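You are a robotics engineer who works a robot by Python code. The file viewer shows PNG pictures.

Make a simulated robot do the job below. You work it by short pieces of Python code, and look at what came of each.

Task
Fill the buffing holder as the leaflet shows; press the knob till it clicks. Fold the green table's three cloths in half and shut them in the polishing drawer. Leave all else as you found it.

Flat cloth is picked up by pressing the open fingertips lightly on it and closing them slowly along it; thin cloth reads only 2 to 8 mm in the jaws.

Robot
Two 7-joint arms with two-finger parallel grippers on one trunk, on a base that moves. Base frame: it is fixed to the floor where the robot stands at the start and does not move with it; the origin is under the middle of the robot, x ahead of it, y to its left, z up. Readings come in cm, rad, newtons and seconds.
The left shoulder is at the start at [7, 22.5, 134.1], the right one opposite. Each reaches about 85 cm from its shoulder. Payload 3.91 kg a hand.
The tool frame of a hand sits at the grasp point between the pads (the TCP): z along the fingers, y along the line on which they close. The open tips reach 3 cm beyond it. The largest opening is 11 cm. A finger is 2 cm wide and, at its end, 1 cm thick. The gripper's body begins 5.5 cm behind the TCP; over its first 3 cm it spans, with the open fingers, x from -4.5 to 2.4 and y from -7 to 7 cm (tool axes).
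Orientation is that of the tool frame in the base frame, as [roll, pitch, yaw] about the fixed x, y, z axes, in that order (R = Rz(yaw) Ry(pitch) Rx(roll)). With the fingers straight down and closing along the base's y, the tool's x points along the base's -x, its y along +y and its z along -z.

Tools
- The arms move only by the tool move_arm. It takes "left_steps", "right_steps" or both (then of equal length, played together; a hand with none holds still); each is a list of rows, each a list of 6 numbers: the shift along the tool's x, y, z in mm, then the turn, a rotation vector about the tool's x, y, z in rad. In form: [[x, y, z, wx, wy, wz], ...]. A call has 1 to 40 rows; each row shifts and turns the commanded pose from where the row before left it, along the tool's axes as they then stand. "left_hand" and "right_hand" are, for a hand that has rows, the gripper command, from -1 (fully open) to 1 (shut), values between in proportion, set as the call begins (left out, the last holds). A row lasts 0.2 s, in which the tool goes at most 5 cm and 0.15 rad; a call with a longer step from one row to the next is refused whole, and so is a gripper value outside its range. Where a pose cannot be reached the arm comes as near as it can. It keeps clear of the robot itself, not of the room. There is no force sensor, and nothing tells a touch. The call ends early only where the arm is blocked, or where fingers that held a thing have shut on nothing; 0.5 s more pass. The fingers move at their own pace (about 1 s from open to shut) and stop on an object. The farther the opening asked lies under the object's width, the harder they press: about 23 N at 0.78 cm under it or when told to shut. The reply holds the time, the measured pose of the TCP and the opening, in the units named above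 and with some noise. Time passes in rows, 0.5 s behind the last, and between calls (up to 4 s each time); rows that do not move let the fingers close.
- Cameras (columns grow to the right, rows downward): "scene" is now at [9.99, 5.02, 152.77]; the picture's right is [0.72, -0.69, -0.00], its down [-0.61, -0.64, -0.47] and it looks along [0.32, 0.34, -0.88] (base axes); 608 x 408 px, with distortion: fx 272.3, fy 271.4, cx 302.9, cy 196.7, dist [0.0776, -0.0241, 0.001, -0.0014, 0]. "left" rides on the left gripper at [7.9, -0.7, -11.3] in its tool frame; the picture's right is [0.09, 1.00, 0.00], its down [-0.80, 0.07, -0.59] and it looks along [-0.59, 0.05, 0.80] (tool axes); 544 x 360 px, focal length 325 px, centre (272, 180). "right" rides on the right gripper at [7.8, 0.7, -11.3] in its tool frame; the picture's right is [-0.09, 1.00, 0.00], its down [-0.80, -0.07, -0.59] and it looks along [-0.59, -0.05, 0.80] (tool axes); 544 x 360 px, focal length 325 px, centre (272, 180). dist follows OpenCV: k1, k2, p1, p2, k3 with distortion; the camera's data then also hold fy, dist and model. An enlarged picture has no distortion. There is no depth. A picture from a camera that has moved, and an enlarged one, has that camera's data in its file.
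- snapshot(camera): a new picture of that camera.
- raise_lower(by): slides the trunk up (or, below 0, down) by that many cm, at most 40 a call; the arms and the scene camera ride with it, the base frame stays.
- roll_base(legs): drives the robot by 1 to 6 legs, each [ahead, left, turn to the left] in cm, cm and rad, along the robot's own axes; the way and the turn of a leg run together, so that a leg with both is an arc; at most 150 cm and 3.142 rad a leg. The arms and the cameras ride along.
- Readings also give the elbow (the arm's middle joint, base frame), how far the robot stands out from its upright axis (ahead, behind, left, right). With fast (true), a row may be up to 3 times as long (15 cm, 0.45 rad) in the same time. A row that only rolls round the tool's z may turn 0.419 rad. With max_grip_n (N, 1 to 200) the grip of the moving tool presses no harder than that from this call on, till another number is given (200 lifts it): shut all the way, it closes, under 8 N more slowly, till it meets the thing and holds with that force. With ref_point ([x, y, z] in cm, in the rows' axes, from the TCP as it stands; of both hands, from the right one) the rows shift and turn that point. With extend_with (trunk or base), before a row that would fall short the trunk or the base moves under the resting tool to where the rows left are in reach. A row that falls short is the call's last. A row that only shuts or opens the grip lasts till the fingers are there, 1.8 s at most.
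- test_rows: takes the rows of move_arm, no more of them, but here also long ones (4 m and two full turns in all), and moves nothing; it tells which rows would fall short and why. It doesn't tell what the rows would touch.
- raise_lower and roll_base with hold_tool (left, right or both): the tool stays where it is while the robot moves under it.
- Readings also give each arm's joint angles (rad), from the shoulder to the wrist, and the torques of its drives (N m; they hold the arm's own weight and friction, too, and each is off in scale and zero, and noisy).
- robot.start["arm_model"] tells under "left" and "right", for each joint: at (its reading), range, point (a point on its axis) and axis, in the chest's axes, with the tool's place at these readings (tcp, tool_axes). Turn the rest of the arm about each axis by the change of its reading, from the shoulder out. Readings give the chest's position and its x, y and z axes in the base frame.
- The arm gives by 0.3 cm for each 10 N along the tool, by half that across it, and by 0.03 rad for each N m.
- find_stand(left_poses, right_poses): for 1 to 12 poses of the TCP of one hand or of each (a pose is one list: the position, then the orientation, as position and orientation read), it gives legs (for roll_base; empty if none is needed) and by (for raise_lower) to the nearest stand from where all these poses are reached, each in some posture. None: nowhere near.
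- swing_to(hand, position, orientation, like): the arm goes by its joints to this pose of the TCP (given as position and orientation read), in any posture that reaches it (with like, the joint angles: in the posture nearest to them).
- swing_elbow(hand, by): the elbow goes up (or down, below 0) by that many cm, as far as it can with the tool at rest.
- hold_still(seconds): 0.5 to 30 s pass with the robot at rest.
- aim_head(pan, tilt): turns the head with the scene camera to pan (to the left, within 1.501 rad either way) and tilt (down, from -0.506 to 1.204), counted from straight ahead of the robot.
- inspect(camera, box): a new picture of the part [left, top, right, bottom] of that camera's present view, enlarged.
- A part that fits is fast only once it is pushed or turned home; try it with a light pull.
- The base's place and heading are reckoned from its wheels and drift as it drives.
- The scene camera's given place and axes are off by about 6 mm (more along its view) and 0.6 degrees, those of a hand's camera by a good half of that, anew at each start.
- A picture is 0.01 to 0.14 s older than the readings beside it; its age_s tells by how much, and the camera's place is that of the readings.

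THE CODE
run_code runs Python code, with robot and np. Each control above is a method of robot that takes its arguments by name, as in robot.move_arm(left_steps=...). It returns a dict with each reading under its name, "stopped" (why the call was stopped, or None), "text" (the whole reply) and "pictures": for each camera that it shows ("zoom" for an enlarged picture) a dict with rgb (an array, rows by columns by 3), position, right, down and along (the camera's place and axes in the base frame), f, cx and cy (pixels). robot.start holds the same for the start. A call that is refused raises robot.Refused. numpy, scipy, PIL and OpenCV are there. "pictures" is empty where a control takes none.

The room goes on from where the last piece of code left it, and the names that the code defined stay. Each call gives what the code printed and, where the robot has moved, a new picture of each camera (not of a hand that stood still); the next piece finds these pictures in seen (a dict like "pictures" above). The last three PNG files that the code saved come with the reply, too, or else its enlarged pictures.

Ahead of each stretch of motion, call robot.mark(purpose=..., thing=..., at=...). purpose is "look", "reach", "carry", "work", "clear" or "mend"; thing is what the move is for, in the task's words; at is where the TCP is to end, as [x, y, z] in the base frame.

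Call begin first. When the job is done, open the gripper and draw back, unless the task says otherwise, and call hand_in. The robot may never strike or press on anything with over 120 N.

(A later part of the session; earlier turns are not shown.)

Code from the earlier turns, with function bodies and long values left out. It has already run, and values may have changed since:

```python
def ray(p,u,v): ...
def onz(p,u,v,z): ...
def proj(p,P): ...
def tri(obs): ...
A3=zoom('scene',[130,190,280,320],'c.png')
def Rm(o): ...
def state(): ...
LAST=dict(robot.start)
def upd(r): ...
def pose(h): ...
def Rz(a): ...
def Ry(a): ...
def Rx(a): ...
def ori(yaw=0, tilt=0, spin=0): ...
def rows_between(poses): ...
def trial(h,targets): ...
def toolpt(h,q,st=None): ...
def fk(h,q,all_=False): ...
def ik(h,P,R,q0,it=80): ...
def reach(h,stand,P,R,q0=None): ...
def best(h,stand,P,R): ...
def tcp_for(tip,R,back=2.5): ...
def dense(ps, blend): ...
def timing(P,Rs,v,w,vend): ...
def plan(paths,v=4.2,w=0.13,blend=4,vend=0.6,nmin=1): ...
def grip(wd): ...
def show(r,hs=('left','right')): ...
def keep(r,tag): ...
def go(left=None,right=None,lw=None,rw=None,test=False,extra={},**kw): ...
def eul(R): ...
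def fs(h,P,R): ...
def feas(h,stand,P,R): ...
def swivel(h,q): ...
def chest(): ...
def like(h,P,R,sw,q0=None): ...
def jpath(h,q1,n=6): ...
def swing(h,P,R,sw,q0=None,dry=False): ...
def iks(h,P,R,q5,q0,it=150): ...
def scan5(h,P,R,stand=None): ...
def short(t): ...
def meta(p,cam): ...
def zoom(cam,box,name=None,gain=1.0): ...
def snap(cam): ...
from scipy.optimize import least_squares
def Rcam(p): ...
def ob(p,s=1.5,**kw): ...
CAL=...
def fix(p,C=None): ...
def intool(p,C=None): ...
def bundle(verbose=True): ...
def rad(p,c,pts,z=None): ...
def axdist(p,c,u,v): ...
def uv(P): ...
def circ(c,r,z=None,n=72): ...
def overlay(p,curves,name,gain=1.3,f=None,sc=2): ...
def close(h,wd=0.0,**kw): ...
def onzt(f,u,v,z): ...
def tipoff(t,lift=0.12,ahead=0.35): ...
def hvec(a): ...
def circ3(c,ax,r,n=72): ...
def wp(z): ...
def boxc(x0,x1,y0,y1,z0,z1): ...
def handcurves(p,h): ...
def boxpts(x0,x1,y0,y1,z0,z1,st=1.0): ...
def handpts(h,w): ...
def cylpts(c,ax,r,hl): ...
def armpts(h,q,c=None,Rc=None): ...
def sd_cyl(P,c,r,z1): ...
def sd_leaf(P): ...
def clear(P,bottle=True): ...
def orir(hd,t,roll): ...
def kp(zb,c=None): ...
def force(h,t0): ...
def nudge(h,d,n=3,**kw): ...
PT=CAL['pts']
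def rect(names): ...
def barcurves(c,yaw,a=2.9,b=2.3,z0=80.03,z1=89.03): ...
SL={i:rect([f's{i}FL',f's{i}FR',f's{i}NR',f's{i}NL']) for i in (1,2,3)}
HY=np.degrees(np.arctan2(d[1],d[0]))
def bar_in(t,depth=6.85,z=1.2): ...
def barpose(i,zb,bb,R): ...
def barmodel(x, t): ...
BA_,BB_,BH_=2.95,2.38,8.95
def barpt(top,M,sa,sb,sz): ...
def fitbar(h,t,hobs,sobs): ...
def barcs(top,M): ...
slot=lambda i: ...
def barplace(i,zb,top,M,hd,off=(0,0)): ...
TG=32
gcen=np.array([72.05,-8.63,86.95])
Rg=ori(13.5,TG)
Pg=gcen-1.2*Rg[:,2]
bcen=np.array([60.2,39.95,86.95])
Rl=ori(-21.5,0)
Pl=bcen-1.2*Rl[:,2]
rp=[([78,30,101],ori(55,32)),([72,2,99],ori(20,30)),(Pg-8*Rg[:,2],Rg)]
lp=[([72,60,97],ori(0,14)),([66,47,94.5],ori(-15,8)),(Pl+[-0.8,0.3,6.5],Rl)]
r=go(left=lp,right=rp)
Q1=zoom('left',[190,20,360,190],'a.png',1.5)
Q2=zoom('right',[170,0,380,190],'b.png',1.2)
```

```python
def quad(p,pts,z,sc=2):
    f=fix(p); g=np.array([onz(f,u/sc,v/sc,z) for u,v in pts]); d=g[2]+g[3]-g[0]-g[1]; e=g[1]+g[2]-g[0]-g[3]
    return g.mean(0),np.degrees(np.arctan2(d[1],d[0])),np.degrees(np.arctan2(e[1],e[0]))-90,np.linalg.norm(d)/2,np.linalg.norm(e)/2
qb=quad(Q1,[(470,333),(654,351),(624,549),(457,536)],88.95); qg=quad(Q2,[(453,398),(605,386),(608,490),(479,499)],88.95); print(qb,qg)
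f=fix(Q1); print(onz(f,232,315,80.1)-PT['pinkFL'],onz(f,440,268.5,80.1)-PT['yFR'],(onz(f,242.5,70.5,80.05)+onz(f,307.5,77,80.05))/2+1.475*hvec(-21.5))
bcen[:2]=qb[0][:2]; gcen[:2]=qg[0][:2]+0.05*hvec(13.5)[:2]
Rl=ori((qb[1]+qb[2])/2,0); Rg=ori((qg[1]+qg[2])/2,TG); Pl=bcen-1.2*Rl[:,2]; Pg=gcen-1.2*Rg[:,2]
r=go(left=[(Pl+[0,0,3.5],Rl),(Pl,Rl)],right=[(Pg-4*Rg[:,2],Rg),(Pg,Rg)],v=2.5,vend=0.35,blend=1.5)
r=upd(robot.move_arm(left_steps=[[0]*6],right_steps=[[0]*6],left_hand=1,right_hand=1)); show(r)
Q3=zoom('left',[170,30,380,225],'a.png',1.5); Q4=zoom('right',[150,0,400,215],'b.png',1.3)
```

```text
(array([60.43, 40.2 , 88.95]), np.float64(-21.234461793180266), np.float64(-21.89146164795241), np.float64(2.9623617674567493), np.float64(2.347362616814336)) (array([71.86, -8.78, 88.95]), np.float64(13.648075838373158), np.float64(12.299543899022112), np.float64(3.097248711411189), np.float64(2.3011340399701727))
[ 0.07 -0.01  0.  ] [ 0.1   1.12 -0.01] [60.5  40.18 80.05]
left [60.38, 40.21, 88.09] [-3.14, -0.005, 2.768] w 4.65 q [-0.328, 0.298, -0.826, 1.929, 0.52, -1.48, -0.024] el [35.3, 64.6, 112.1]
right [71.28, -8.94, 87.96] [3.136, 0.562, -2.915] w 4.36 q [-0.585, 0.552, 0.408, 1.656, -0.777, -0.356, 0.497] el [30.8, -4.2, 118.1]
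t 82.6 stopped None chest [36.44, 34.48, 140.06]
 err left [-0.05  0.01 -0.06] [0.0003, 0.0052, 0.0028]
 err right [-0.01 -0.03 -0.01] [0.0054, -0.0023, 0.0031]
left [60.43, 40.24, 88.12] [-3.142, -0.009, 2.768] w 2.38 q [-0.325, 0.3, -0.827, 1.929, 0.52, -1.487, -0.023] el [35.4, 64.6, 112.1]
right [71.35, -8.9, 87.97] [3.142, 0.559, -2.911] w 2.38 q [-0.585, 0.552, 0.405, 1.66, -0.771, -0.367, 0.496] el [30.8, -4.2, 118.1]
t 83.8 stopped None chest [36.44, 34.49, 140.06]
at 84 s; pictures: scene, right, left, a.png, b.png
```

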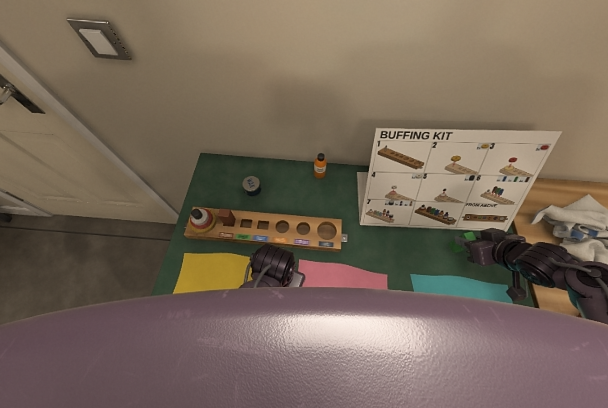

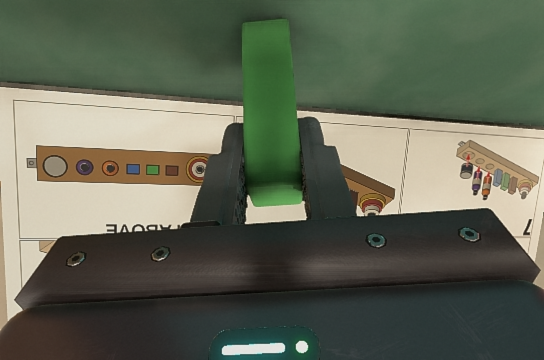

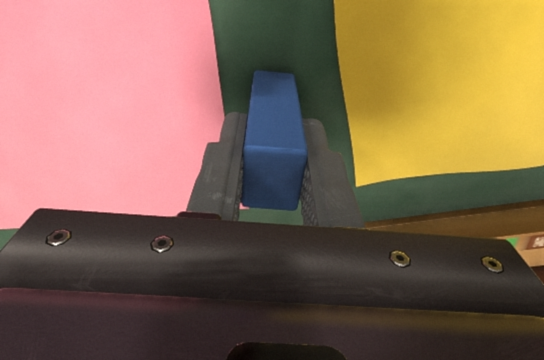

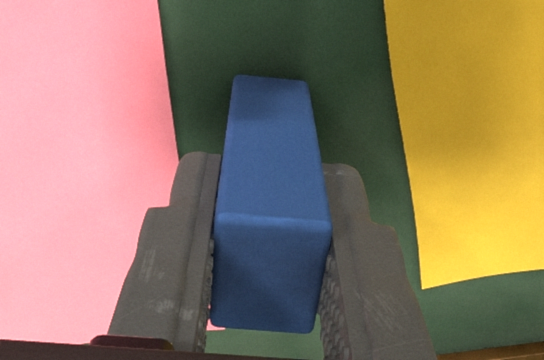

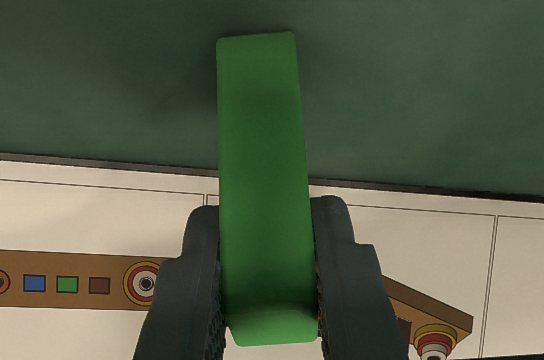

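```python
topL,ML=fitbar('left',0,[(Q3,(1,-1,1),232,74),(Q3,(1,1,1),308,81),(Q3,(1,-1,0),214,213),(Q3,(1,1,0),332,222),(Q3,(-1,-1,0),209,326),(Q3,(-1,1,0),315,335)],[])
topR,MR=fitbar('right',TG,[(Q4,(1,-1,1),215,37),(Q4,(1,1,1),296,30),(Q4,(1,-1,0),224,318),(Q4,(1,1,0),318,311),(Q4,(-1,-1,0),234,348),(Q4,(-1,1,0),316,342)],[])
for h,(t_,M_) in (('left',(topL,ML)),('right',(topR,MR))):
    P,R=pose(h); print(h,'foot',P+R@barpt(t_,M_,0,0,1),'axis',np.round(R@M_[:,2],4).tolist())
Hb=barplace(3,84.7,topL,ML,HY-180)
lp=[(Pl+[0.5,0.3,5.5],ori(-27,0)),(Hb[0]+[-5,-1.5,0.8],ori(-80,0)),Hb]
rp=[(Pg+[-0.8,0,6],Rg),([73,8,96],ori(40,TG))]
go(left=lp,right=rp,test=True,blend=3); go(left=lp+[barplace(3,80.85,topL,ML,HY-180)],right=rp,test=True,blend=3);
```

```text
x [-0.1  -0.01  0.07] [ 0.11 -0.77 -0.24] res [ 0.55  0.06 -0.34 -0.2  -0.18 -0.04  0.73 -0.05 -0.05  0.64 -0.62 -0.46]
x [-0.32 -0.02  0.31] [0.36 1.21 0.58] res [ 0.49 -0.2  -0.61 -0.29 -1.33 -0.56  0.53 -0.35  0.96  0.55  0.4   0.94]
left foot [60.56 40.17 79.95] axis [0.0036, -0.0029, -1.0]
right foot [72.22 -8.72 79.96] axis [-0.0201, -0.0049, -0.9998]
rows 12 every row is in reach
rows 14 every row is in reach
at 84 s; pictures: scene
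```

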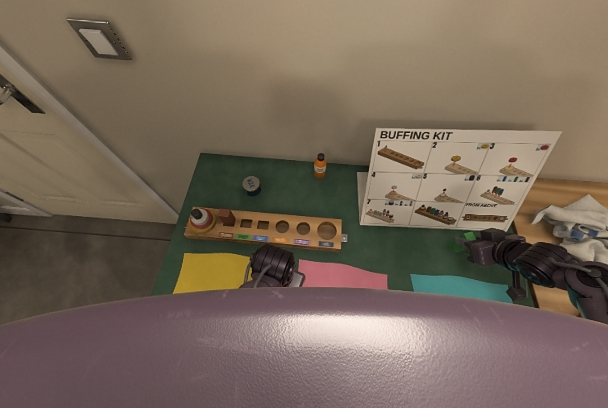

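```python
def fitstand(h,hobs):
    P,R=hobs[0][0]['tool'][h]; dn=R.T@np.array([0,0,-1.]); dn[1]=0; dn/=np.linalg.norm(dn); M=np.array([np.cross([0,1,0],dn),[0,1,0],dn]).T
    def res(x):
        r=[]
        for p,k,u,v in hobs: r+=list((proj(intool(p),x[:3]+M@np.array([k[0]*x[3]/2,k[1]*x[4]/2,k[2]*x[5]]))-[u,v])/2)
        foot=P+R@(x[:3]+M[:,2]*x[5])
        return np.r_[r,(foot[2]-80.03)/0.1,(x[3]-2.95)/0.08,(x[4]-2.38)/0.05,(x[5]-9.0)/0.1]
    s=least_squares(res,np.r_[0,0,-0.8,2.95,2.38,9]); x=s.x; print(h,x,'foot',P+R@(x[:3]+M[:,2]*x[5]),s.fun)
    return x[:3]+M[:,2]*(x[5]-BH_),M
topL,ML=fitstand('left',[(Q3,(1,-1,1),232,74),(Q3,(1,1,1),308,81),(Q3,(1,-1,0),214,213),(Q3,(1,1,0),332,222),(Q3,(-1,-1,0),209,326),(Q3,(-1,1,0),315,335)])
topR,MR=fitstand('right',[(Q4,(1,-1,1),215,37),(Q4,(1,1,1),296,30),(Q4,(1,-1,0),224,318),(Q4,(1,1,0),318,311),(Q4,(-1,-1,0),234,348),(Q4,(-1,1,0),316,342)])
Hb=barplace(3,84.6,topL,ML,HY-180)
lp=[(Pl+[0.5,0.3,5.5],ori(-27,0)),(Hb[0]+[-5,-1.5,0.8],ori(-80,0)),Hb]
robot.mark(purpose='carry',thing='blue bar',at=list(map(float,Hb[0]-[0,0,3.75])))
r=go(left=lp,right=rp,blend=3)
U1=zoom('left',[170,0,380,195],None); U2=zoom('scene',[215,185,315,255],None)
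def cmpbar(h,U1,U2,i,top,M):
    P,R=pose(h); print('foot',P+R@barpt(top,M,0,0,1),'slot',SL[i][0])
    overlay(U1,barcs(top,M)[:2]+[(slot(j)-P)@R for j in (1,2,3)],'a.png',1.5,f=intool(U1))
    overlay(U2,[c@R.T+P for c in barcs(top,M)[:2]]+[slot(i),slot(2 if i==3 else 3)],'b.png',1.6)
cmpbar('left',U1,U2,3,topL,ML)
```

```text
left [-0.1  -0.01 -0.79  2.94  2.38  8.92] foot [60.52 40.19 79.99] [ 0.81 -0.33  0.02 -0.39 -0.21  0.15  0.75  0.43 -0.33  0.41 -0.87 -0.45
 -0.41 -0.18  0.02 -0.82]
right [-1.28 -0.01 -0.38  2.87  2.36  8.99] foot [72.22 -8.71 79.98] [ 0.62  0.4  -0.9  -0.05 -1.73 -0.92  0.29 -0.93  1.13  0.95  0.89  1.18
 -0.47 -1.05 -0.33 -0.12]
left [78.07, 46.62, 92.72] [3.135, -0.003, 1.471] w 2.38 q [-0.068, 0.017, -0.278, 1.745, -0.065, -1.667, -1.325] el [43.2, 57.1, 110.1]
right [73.04, 7.99, 96.05] [3.136, 0.562, -2.447] w 2.38 q [-0.501, 0.637, 0.202, 2.03, -1.016, -0.51, 0.611] el [33.3, -6.0, 118.3]
t 86.7 stopped None chest [36.6, 34.52, 140.12]
 err left [-0.06 -0.07 -0.01] [-0.0066, -0.006, -0.0005]
 err right [ 0.04 -0.01  0.05] [0.0059, 0.0004, -0.0006]
foot [78.09 46.46 84.59] slot [78.1  46.59 83.16]
at 87 s; pictures: scene, right, left, a.png, b.png
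```

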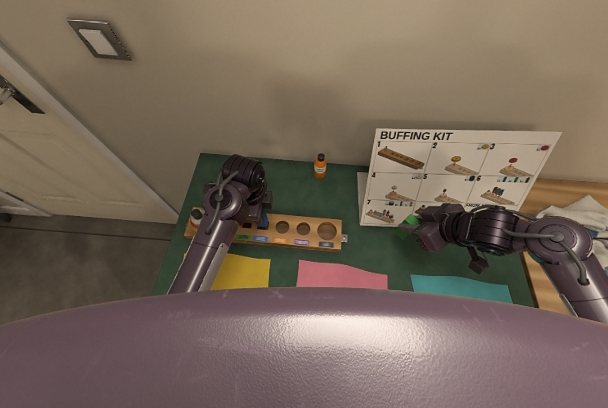

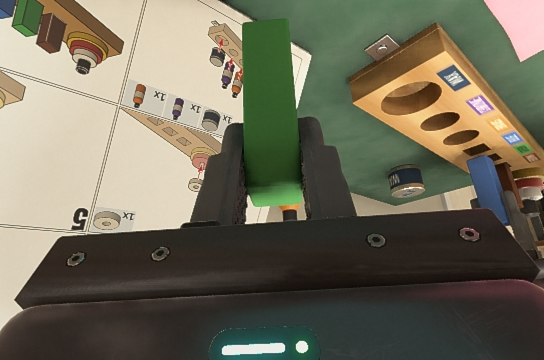

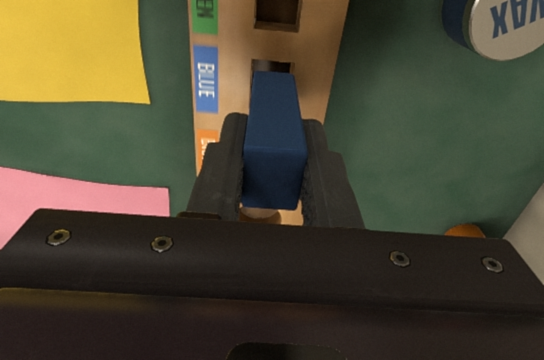

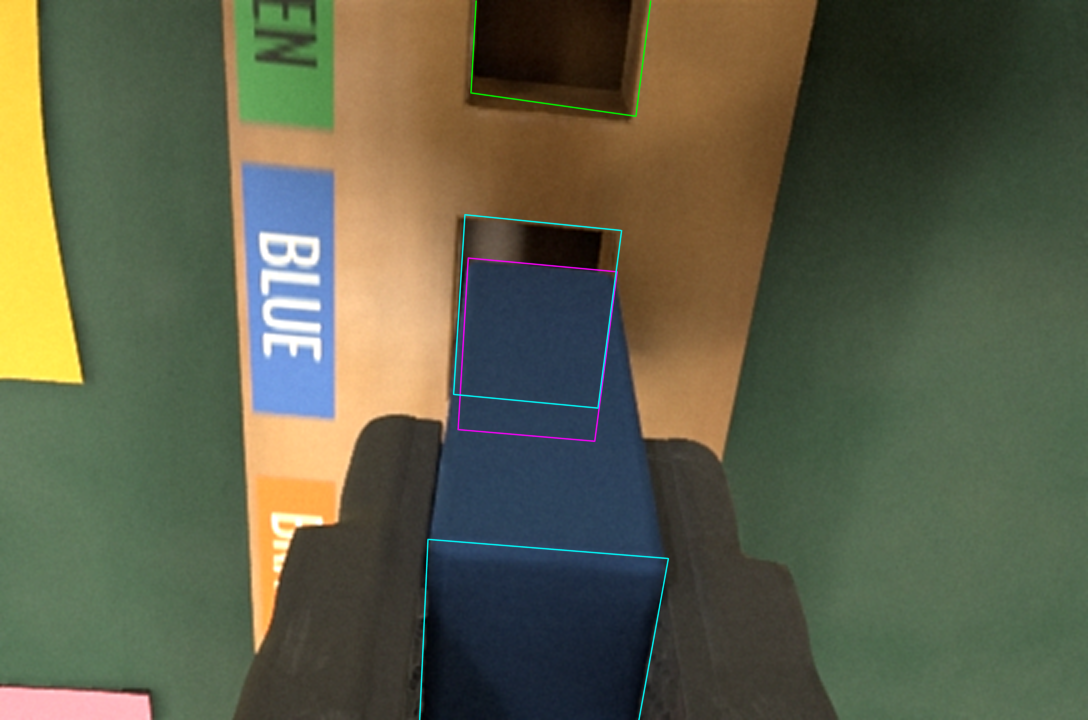

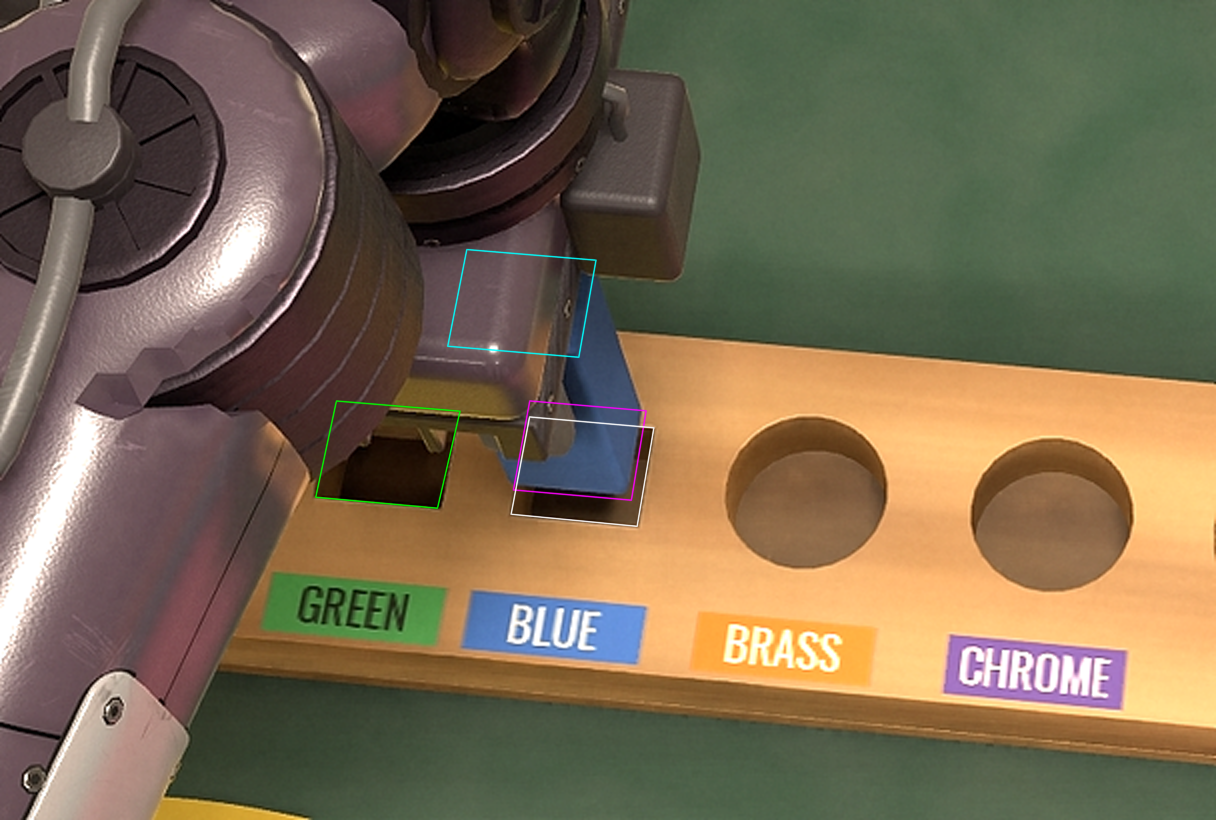

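```python
T0=np.array(LAST['left_joint torques'])
r=go(left=[barplace(3,83.7,topL,ML,HY-180,(-0.1,-0.09)),barplace(3,80.85,topL,ML,HY-180,(-0.1,-0.09))],v=0.8,vend=0.25,blend=0.2)
print('F',force('left',T0))
U3=zoom('scene',[380,185,470,250],'a.png',1.3)
pu=onz(fix(A3),205,148,90.2); print(pu)
```

```text
left [78.04, 46.64, 89.05] [3.14, -0.014, 1.47] w 2.38 q [-0.059, 0.033, -0.293, 1.639, -0.066, -1.571, -1.307] el [43.5, 57.6, 110.1]
t 88.2 stopped None chest [36.59, 34.53, 140.12]
 err left [0.01 0.04 0.07] [0.0048, -0.0021, -0.0015]
F [-1.36  0.73  0.37]
[49.99 43.21 90.2 ]
at 88 s; pictures: scene, left, a.png
```

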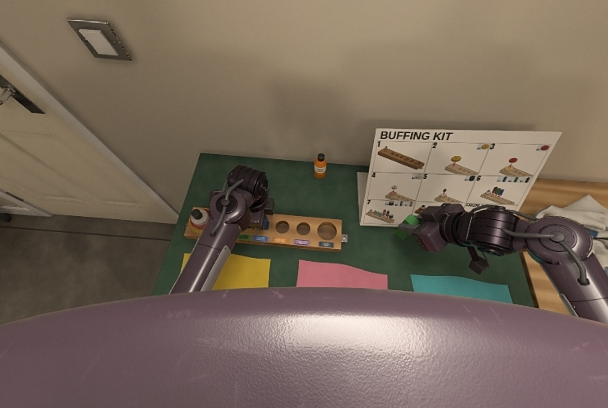

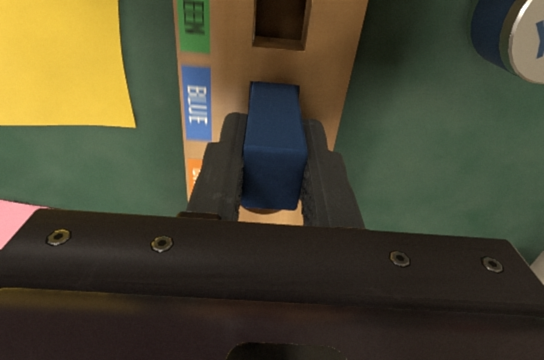

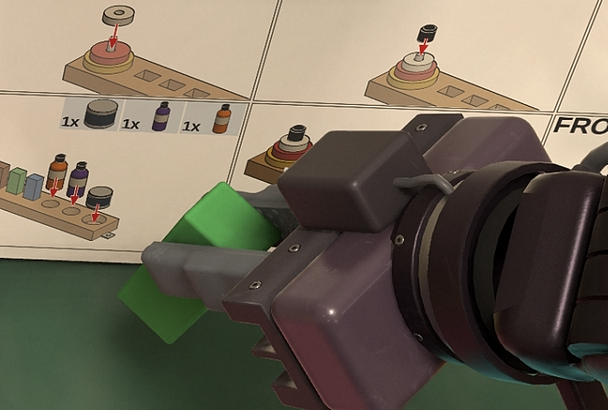

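```python
P,R=pose('right'); overlay(U3,[c@R.T+P for c in barcs(topR,MR)[:2]],'a.png',1.3)
pl,Rl2=pose('left'); Ru=ori(-96,0); Pu=np.array([50.15,43.4,87.4])
lp=[(pl+[0,0,6],Rl2),([64,47,96],Ru),(Pu+[0.3,0.8,7.5],Ru)]
Hg=barplace(2,84.6,topR,MR,HY)
rp=[([77,28,100],ori(62,TG)),(Hg[0]+[0,-6,7.0],ori(HY-4,TG)),(Hg[0]+[0,0,6.0],Hg[1]),Hg]
print(Hg[0])
go(left=lp,right=rp,test=True,blend=[3,3,2]); go(left=lp+[(Pu,Ru)],right=rp+[barplace(2,80.85,topR,MR,HY)],test=True,blend=3);
```

```text
[78.5  50.69 92.59]
rows 14 every row is in reach
rows 15 every row is in reach
at 88 s; pictures: scene, a.png
```

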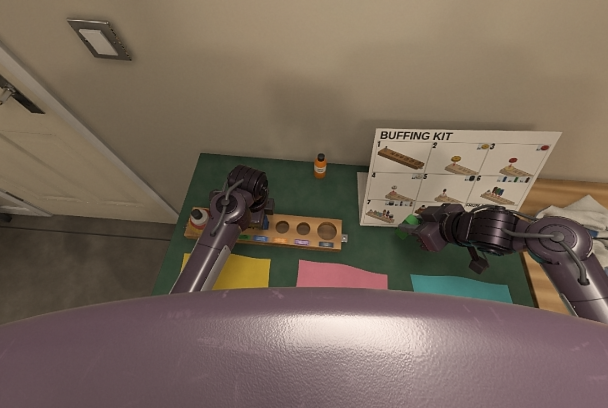

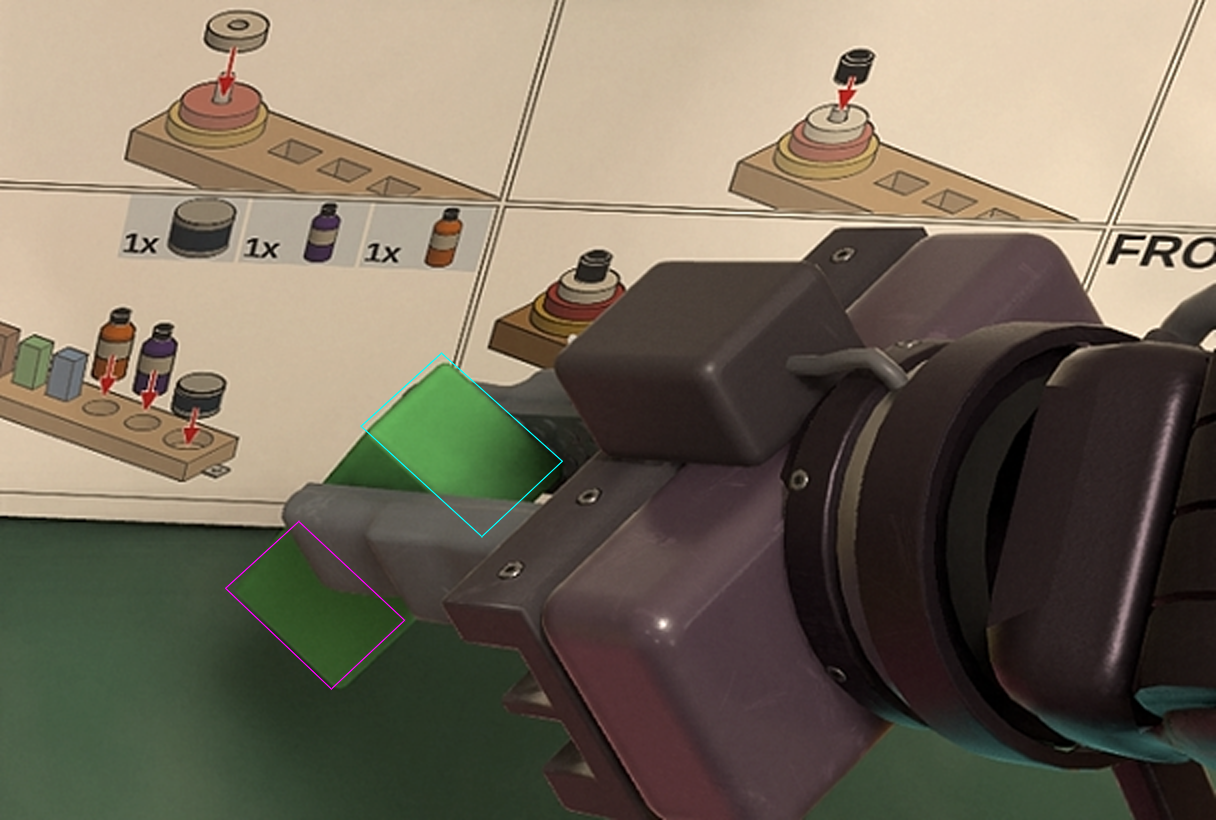

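```python
topR=topR+0.12*MR[:,0]; Hg=barplace(2,84.7,topR,MR,HY)
rp=[([77,28,100],ori(62,TG)),(Hg[0]+[0,-6,7.0],ori(HY-4,TG)),(Hg[0]+[0,0,6.2],Hg[1]),Hg]
robot.mark(purpose='clear',thing='blue bar',at=list(map(float,pl+[0,0,6])))
r=close('left',6.5)
robot.mark(purpose='carry',thing='green bar',at=list(map(float,Hg[0]-[0,0,3.85])))
r=go(left=lp,right=rp,blend=[3,3,2])
V1=zoom('right',[150,0,400,215],None); V2=zoom('scene',[200,175,300,245],None); V3=zoom('left',[170,0,380,195],'c.png',1.4)
cmpbar('right',V1,V2,2,topR,MR)
```

```text
left [78.01, 46.6, 89.04] [3.142, -0.007, 1.469] w 6.53 q [-0.061, 0.024, -0.284, 1.639, -0.07, -1.571, -1.312] el [43.4, 57.4, 110.1]
t 89.1 stopped None chest [36.57, 34.52, 140.12]
left [50.4, 44.14, 94.86] [-3.138, 0.0, 1.47] w 6.53 q [-0.48, 0.714, -0.899, 2.335, -0.01, -1.499, -0.578] el [33.6, 75.7, 118.5]
right [78.6, 50.85, 92.5] [-3.14, 0.559, -1.672] w 2.38 q [0.471, -0.003, -0.876, 1.211, -0.92, -0.728, 0.335] el [57.9, 13.7, 114.0]
t 93.0 stopped None chest [36.58, 34.83, 140.11]
 err left [-0.05 -0.06 -0.04] [0.0004, 0.0036, 0.0039]
 err right [ 0.09  0.04 -0.19] [-0.0001, -0.0013, -0.0027]
foot [78.7  51.61 84.51] slot [78.59 51.58 83.16]
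at 93 s; pictures: scene, right, left, c.png, a.png, b.png
```

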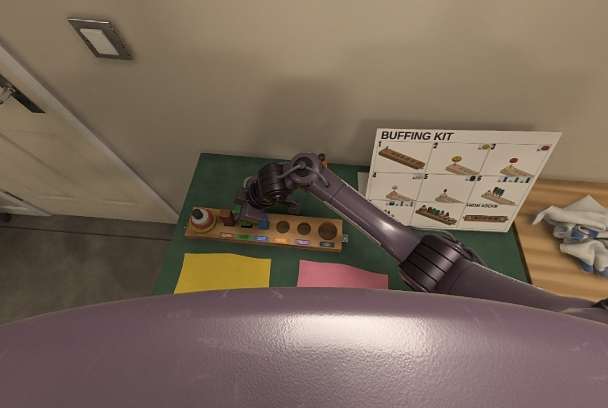

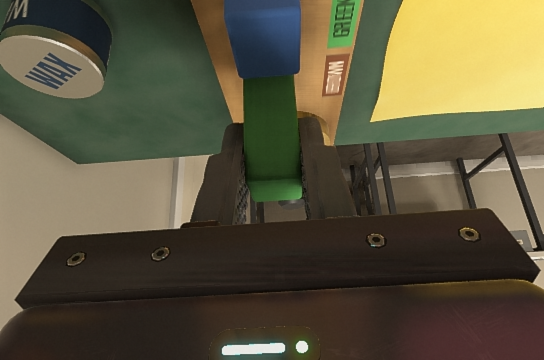

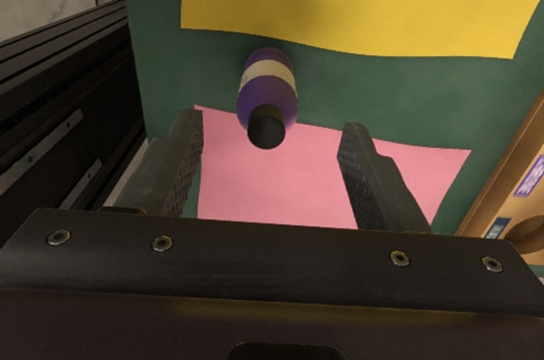

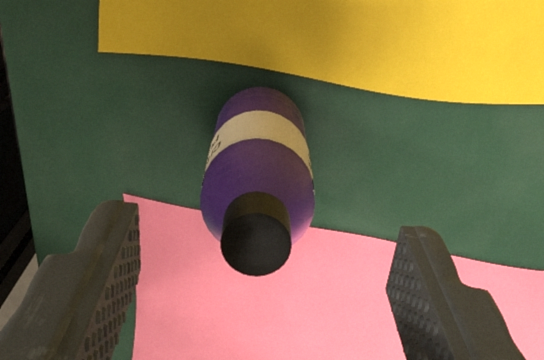

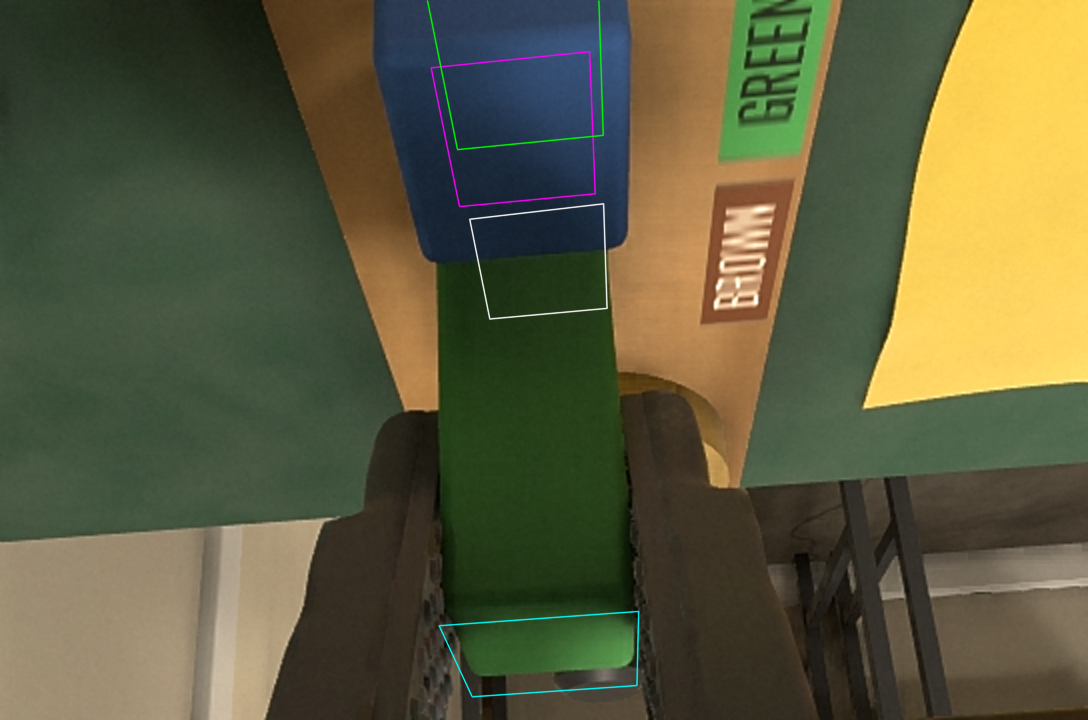

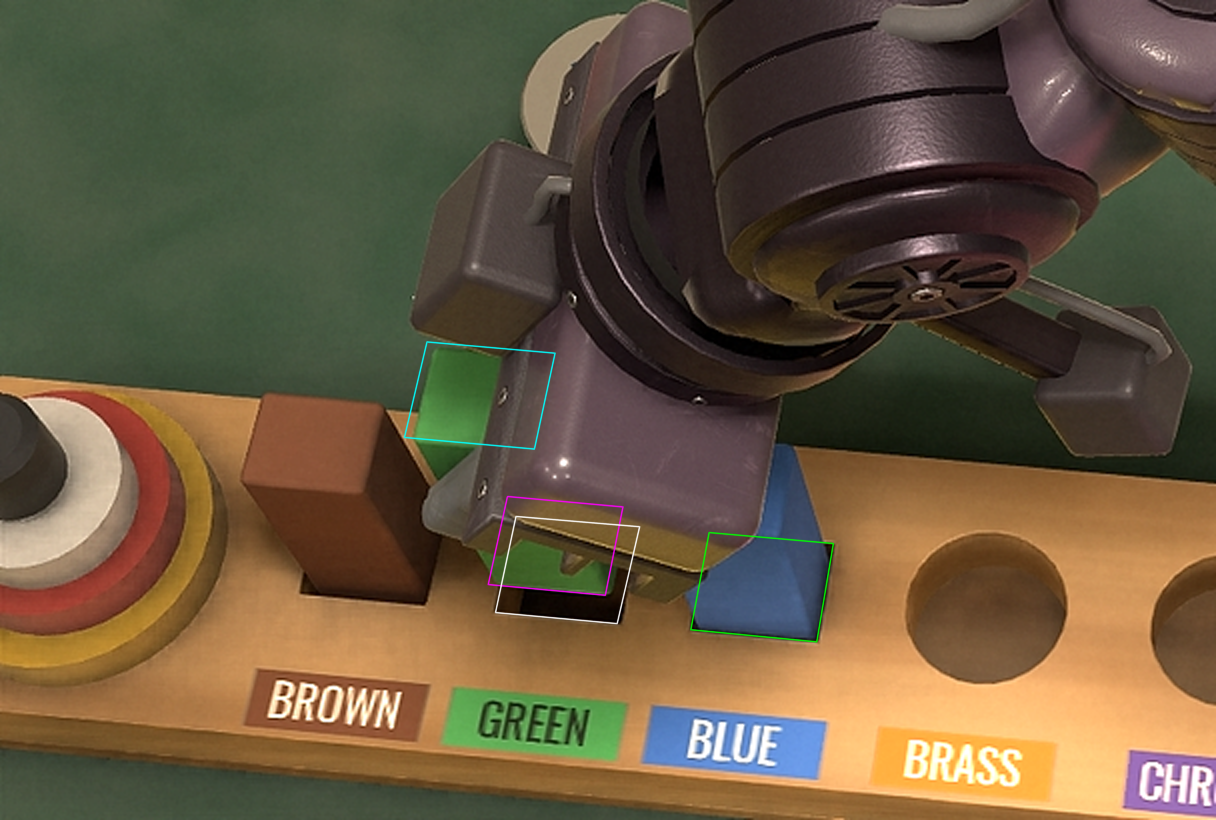

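```python
f=fix(V1); print('label check',onz(f,359,92.5,83.16)-PT['lbFR'],onz(f,359.5,81,83.16)-PT['lgFL'],onz(f,397,89.5,83.16)-PT['lbNR'])
T0=np.array(LAST['right_joint torques'])
r=go(right=[barplace(2,83.7,topR,MR,HY,(-0.02,0.1)),barplace(2,80.9,topR,MR,HY,(-0.02,0.1))],v=0.8,vend=0.25,blend=0.2)
print('F',force('right',T0))
ob(V3,2.5,purple=(256,244)); ob(A3,purple=(205,148)); ob(V3,yNR=(99,51),pinkNL=(123,194))
bundle(False); PT=CAL['pts']; pu=PT['purple']; print(pu,CAL['plane'])
overlay(V3,[circ(pu,1.05),circ(pu,1.9,80.1),circ(pu,1.9,86.8)],'a.png',1.4)
```

```text
label check [-0.14  0.21 -0.02] [-0.13  0.27 -0.02] [-0.1   0.27 -0.01]
right [78.45, 50.88, 89.09] [-3.138, 0.56, -1.67] w 2.38 q [0.468, -0.012, -0.92, 1.11, -0.82, -0.656, 0.246] el [57.8, 14.1, 113.9]
t 94.3 stopped None chest [36.53, 34.8, 140.12]
 err right [-0.04 -0.03  0.2 ] [0.0007, -0.0031, -0.0018]
F [ 2.38  3.68 -6.29]
[50.01 43.15 90.17] {'cloth': np.float64(80.08111968334894), 'htop': np.float64(83.15923906094885)}
at 94 s; pictures: scene, right, a.png
```

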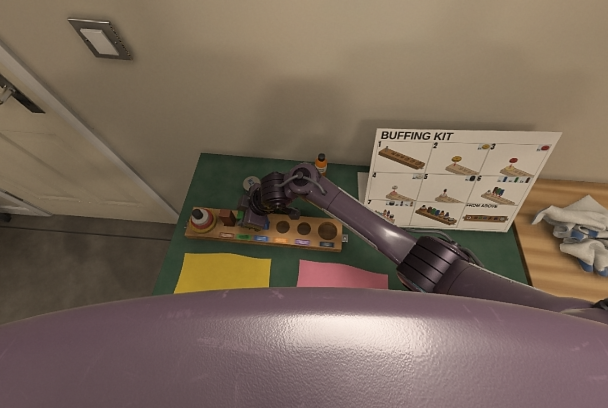

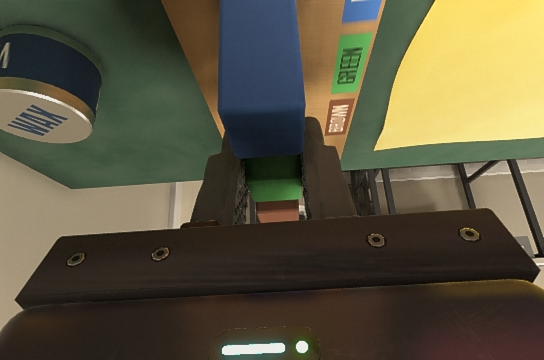

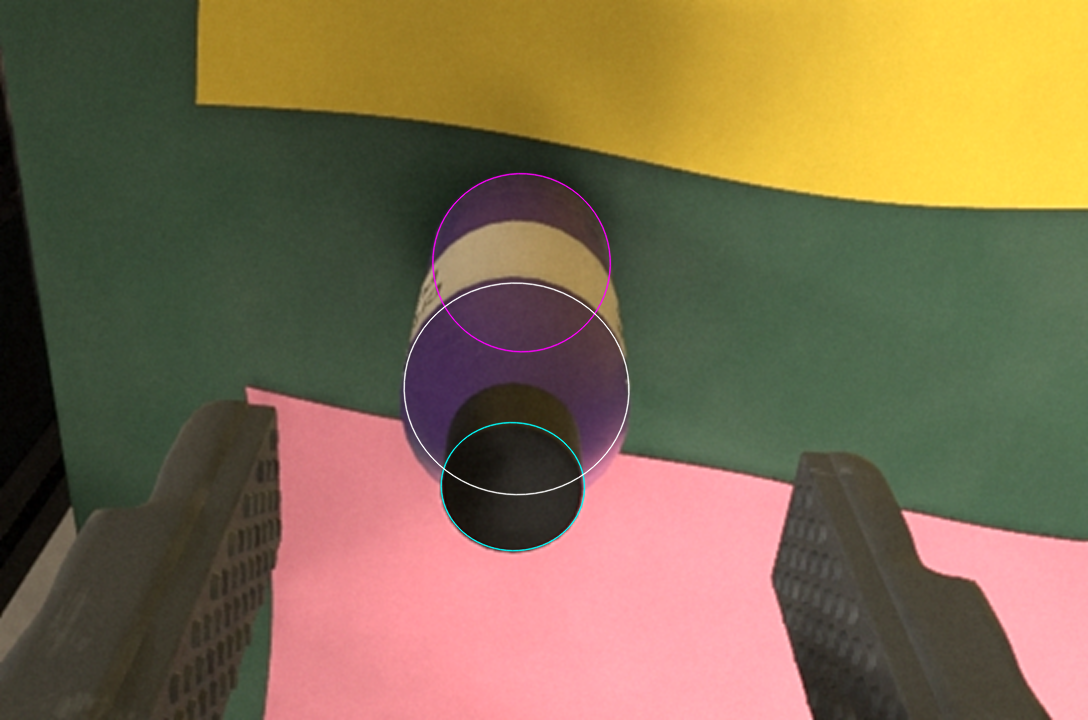

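```python
pr,Rr2=pose('right'); br=PT['brass']
TR=20; Rbr=ori(10,TR); Pbr=np.array([br[0],br[1],85.7])-1.5*Rbr[:,2]
print({k:round(float(v),1) for k,v in clear(handpts('right',6.2)@Rbr.T+Pbr,False).items()},Pbr)
q,e=like('right',Pbr,Rbr,0,[0.6,0,-0.3,1,0,-1.2,0]); print(q,e,clear(armpts('right',q),False))
Pu=np.array([pu[0],pu[1],87.3])
rp=[(pr+[0,-1,6.5],Rr2),([85,36,96.5],ori(40,26)),(Pbr-8*Rbr[:,2]-[1,0,0],Rbr)]
lp=[(Pu+[0,0,4],Ru),(Pu,Ru)]
go(left=lp,right=rp,test=True,blend=3); go(right=rp+[(Pbr,Rbr)],test=True,blend=3);
```

```text
{'wall': 2.2, 'leaf': 6.5} [97.4  29.09 87.11]
[ 0.47 -0.11 -0.36  0.88  0.   -1.02  0.21] 0.0014767830623986138 {'wall': np.float64(5.692893043287214), 'leaf': np.float64(5.345060433930921)}
rows 14 every row is in reach
rows 16 every row is in reach
at 94 s; pictures: scene
```

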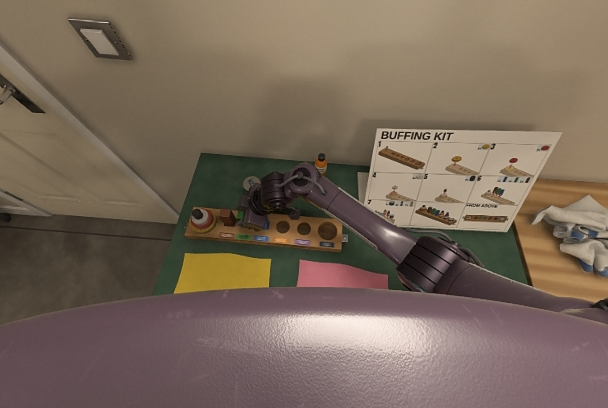

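```python
Rbr=ori(4,TR); Pbr=np.array([br[0],br[1],85.7])-1.5*Rbr[:,2]
rp=[(pr+[0,-1,6.5],Rr2),([85,36,96.5],ori(38,26)),(Pbr-6.5*Rbr[:,2]-[1.5,0,0],Rbr)]
go(right=rp+[(Pbr,Rbr)],test=True,blend=3)
robot.mark(purpose='clear',thing='green bar',at=list(map(float,pr+[0,-1,6.5])))
r=close('right',6.0)
robot.mark(purpose='reach',thing='brass polish and chrome polish',at=list(map(float,Pbr)))
r=go(left=lp,right=rp,blend=3)
W1=zoom('right',[170,0,380,195],None); W2=zoom('scene',[185,185,285,255],'b.png',1.4)
overlay(W1,[circ(br,1.05),circ(br,1.9,80.1),circ(br,1.9,86.8)],'a.png',1.3)
```

```text
rows 17 every row is in reach
right [78.42, 50.91, 88.92] [-3.138, 0.552, -1.67] w 5.97 q [0.469, -0.016, -0.923, 1.103, -0.82, -0.663, 0.248] el [57.8, 14.2, 114.0]
t 95.3 stopped None chest [36.55, 34.83, 140.11]
left [50.04, 43.1, 87.3] [3.14, -0.002, 1.463] w 6.53 q [-0.358, 0.675, -1.021, 2.082, -0.014, -1.332, -0.51] el [35.8, 74.6, 116.8]
right [93.77, 28.93, 93.13] [-3.14, 0.351, -3.07] w 5.97 q [0.442, 0.127, -0.574, 1.264, -0.525, -1.213, 0.997] el [57.5, 9.4, 113.8]
t 98.6 stopped None chest [36.62, 34.76, 140.11]
 err left [ 0.03 -0.05  0.  ] [0.0018, -0.0018, -0.0031]
 err right [ 0.1  -0.06 -0.09] [-0.0014, -0.002, 0.0012]
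at 99 s; pictures: scene, right, left, b.png, a.png
```

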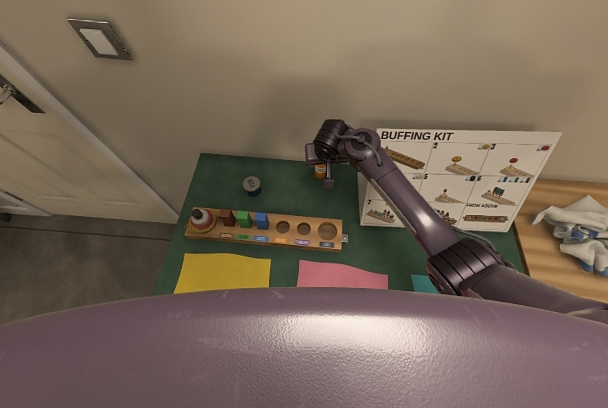

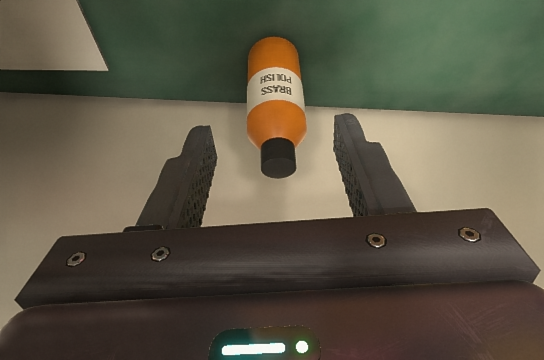

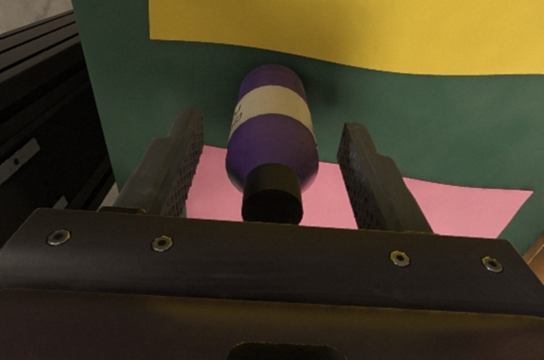

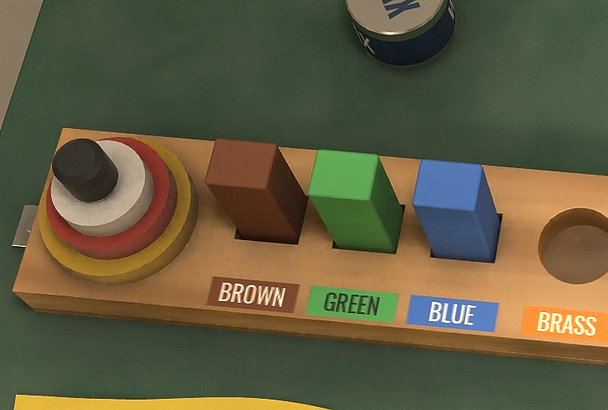

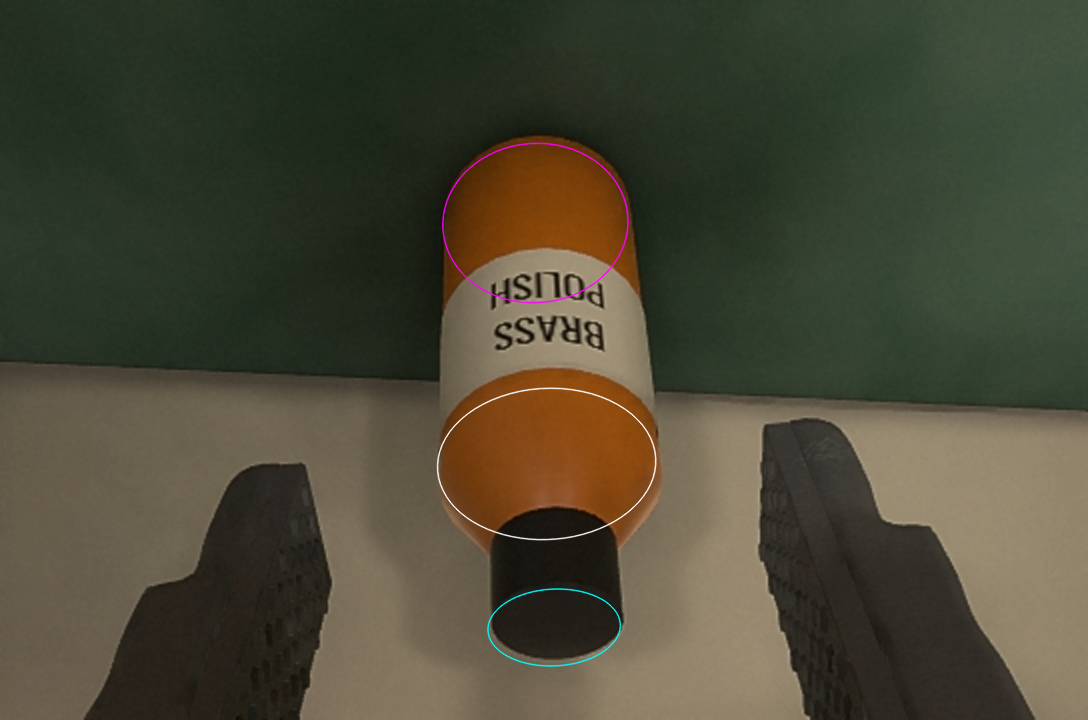

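```python
brc=np.array([97.77,29.21,85.7]); Pbr=brc-1.5*Rbr[:,2]
r=go(right=[(Pbr-3*Rbr[:,2],Rbr),(Pbr,Rbr)],v=2.5,vend=0.35,blend=1.5)
r=upd(robot.move_arm(left_steps=[[0]*6],right_steps=[[0]*6],left_hand=1,right_hand=1)); show(r)
X1=zoom('left',[170,30,380,225],None); X2=zoom('right',[150,0,400,215],None)
def botcs(foot,ax,r=1.9): return [circ3(foot,ax,r),circ3(foot+ax*10.1,ax,1.05),circ3(foot+ax*6.7,ax,r)]
P,R=pose('left'); fL=R.T@(np.array([pu[0],pu[1],80.07])-P); fL[1]=0; aL=R.T@[0,0,1.]
P,R=pose('right'); fR=R.T@(np.array([brc[0],brc[1],80.05])-P); fR[1]=0; aR=R.T@[0,0,1.]
overlay(X1,botcs(fL,aL),'a.png',1.5,f=intool(X1)); overlay(X2,botcs(fR,aR),'b.png',1.3,f=intool(X2)); print(fL,aL,fR,aR)
```

```text
right [97.21, 29.18, 87.09] [3.136, 0.346, -3.074] w 5.97 q [0.585, 0.052, -0.67, 0.871, -0.386, -0.976, 0.909] el [61.1, 11.7, 116.0]
t 99.7 stopped None chest [36.65, 34.77, 140.11]
 err right [-0.05  0.01 -0.02] [0.005, 0.0034, -0.0003]
left [50.08, 43.13, 87.36] [-3.142, -0.003, 1.464] w 3.73 q [-0.356, 0.674, -1.021, 2.084, -0.014, -1.337, -0.508] el [35.9, 74.6, 116.8]
right [97.19, 29.22, 87.13] [-3.142, 0.349, -3.072] w 3.73 q [0.585, 0.054, -0.679, 0.876, -0.379, -0.977, 0.909] el [61.0, 11.7, 116.0]
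t 101.1 stopped None chest [36.62, 34.78, 140.11]
[-0.01  0.    7.29] [ 0.  0. -1.] [1.88 0.   6.85] [-0.34  0.   -0.94]
at 101 s; pictures: scene, right, left, a.png, b.png
```

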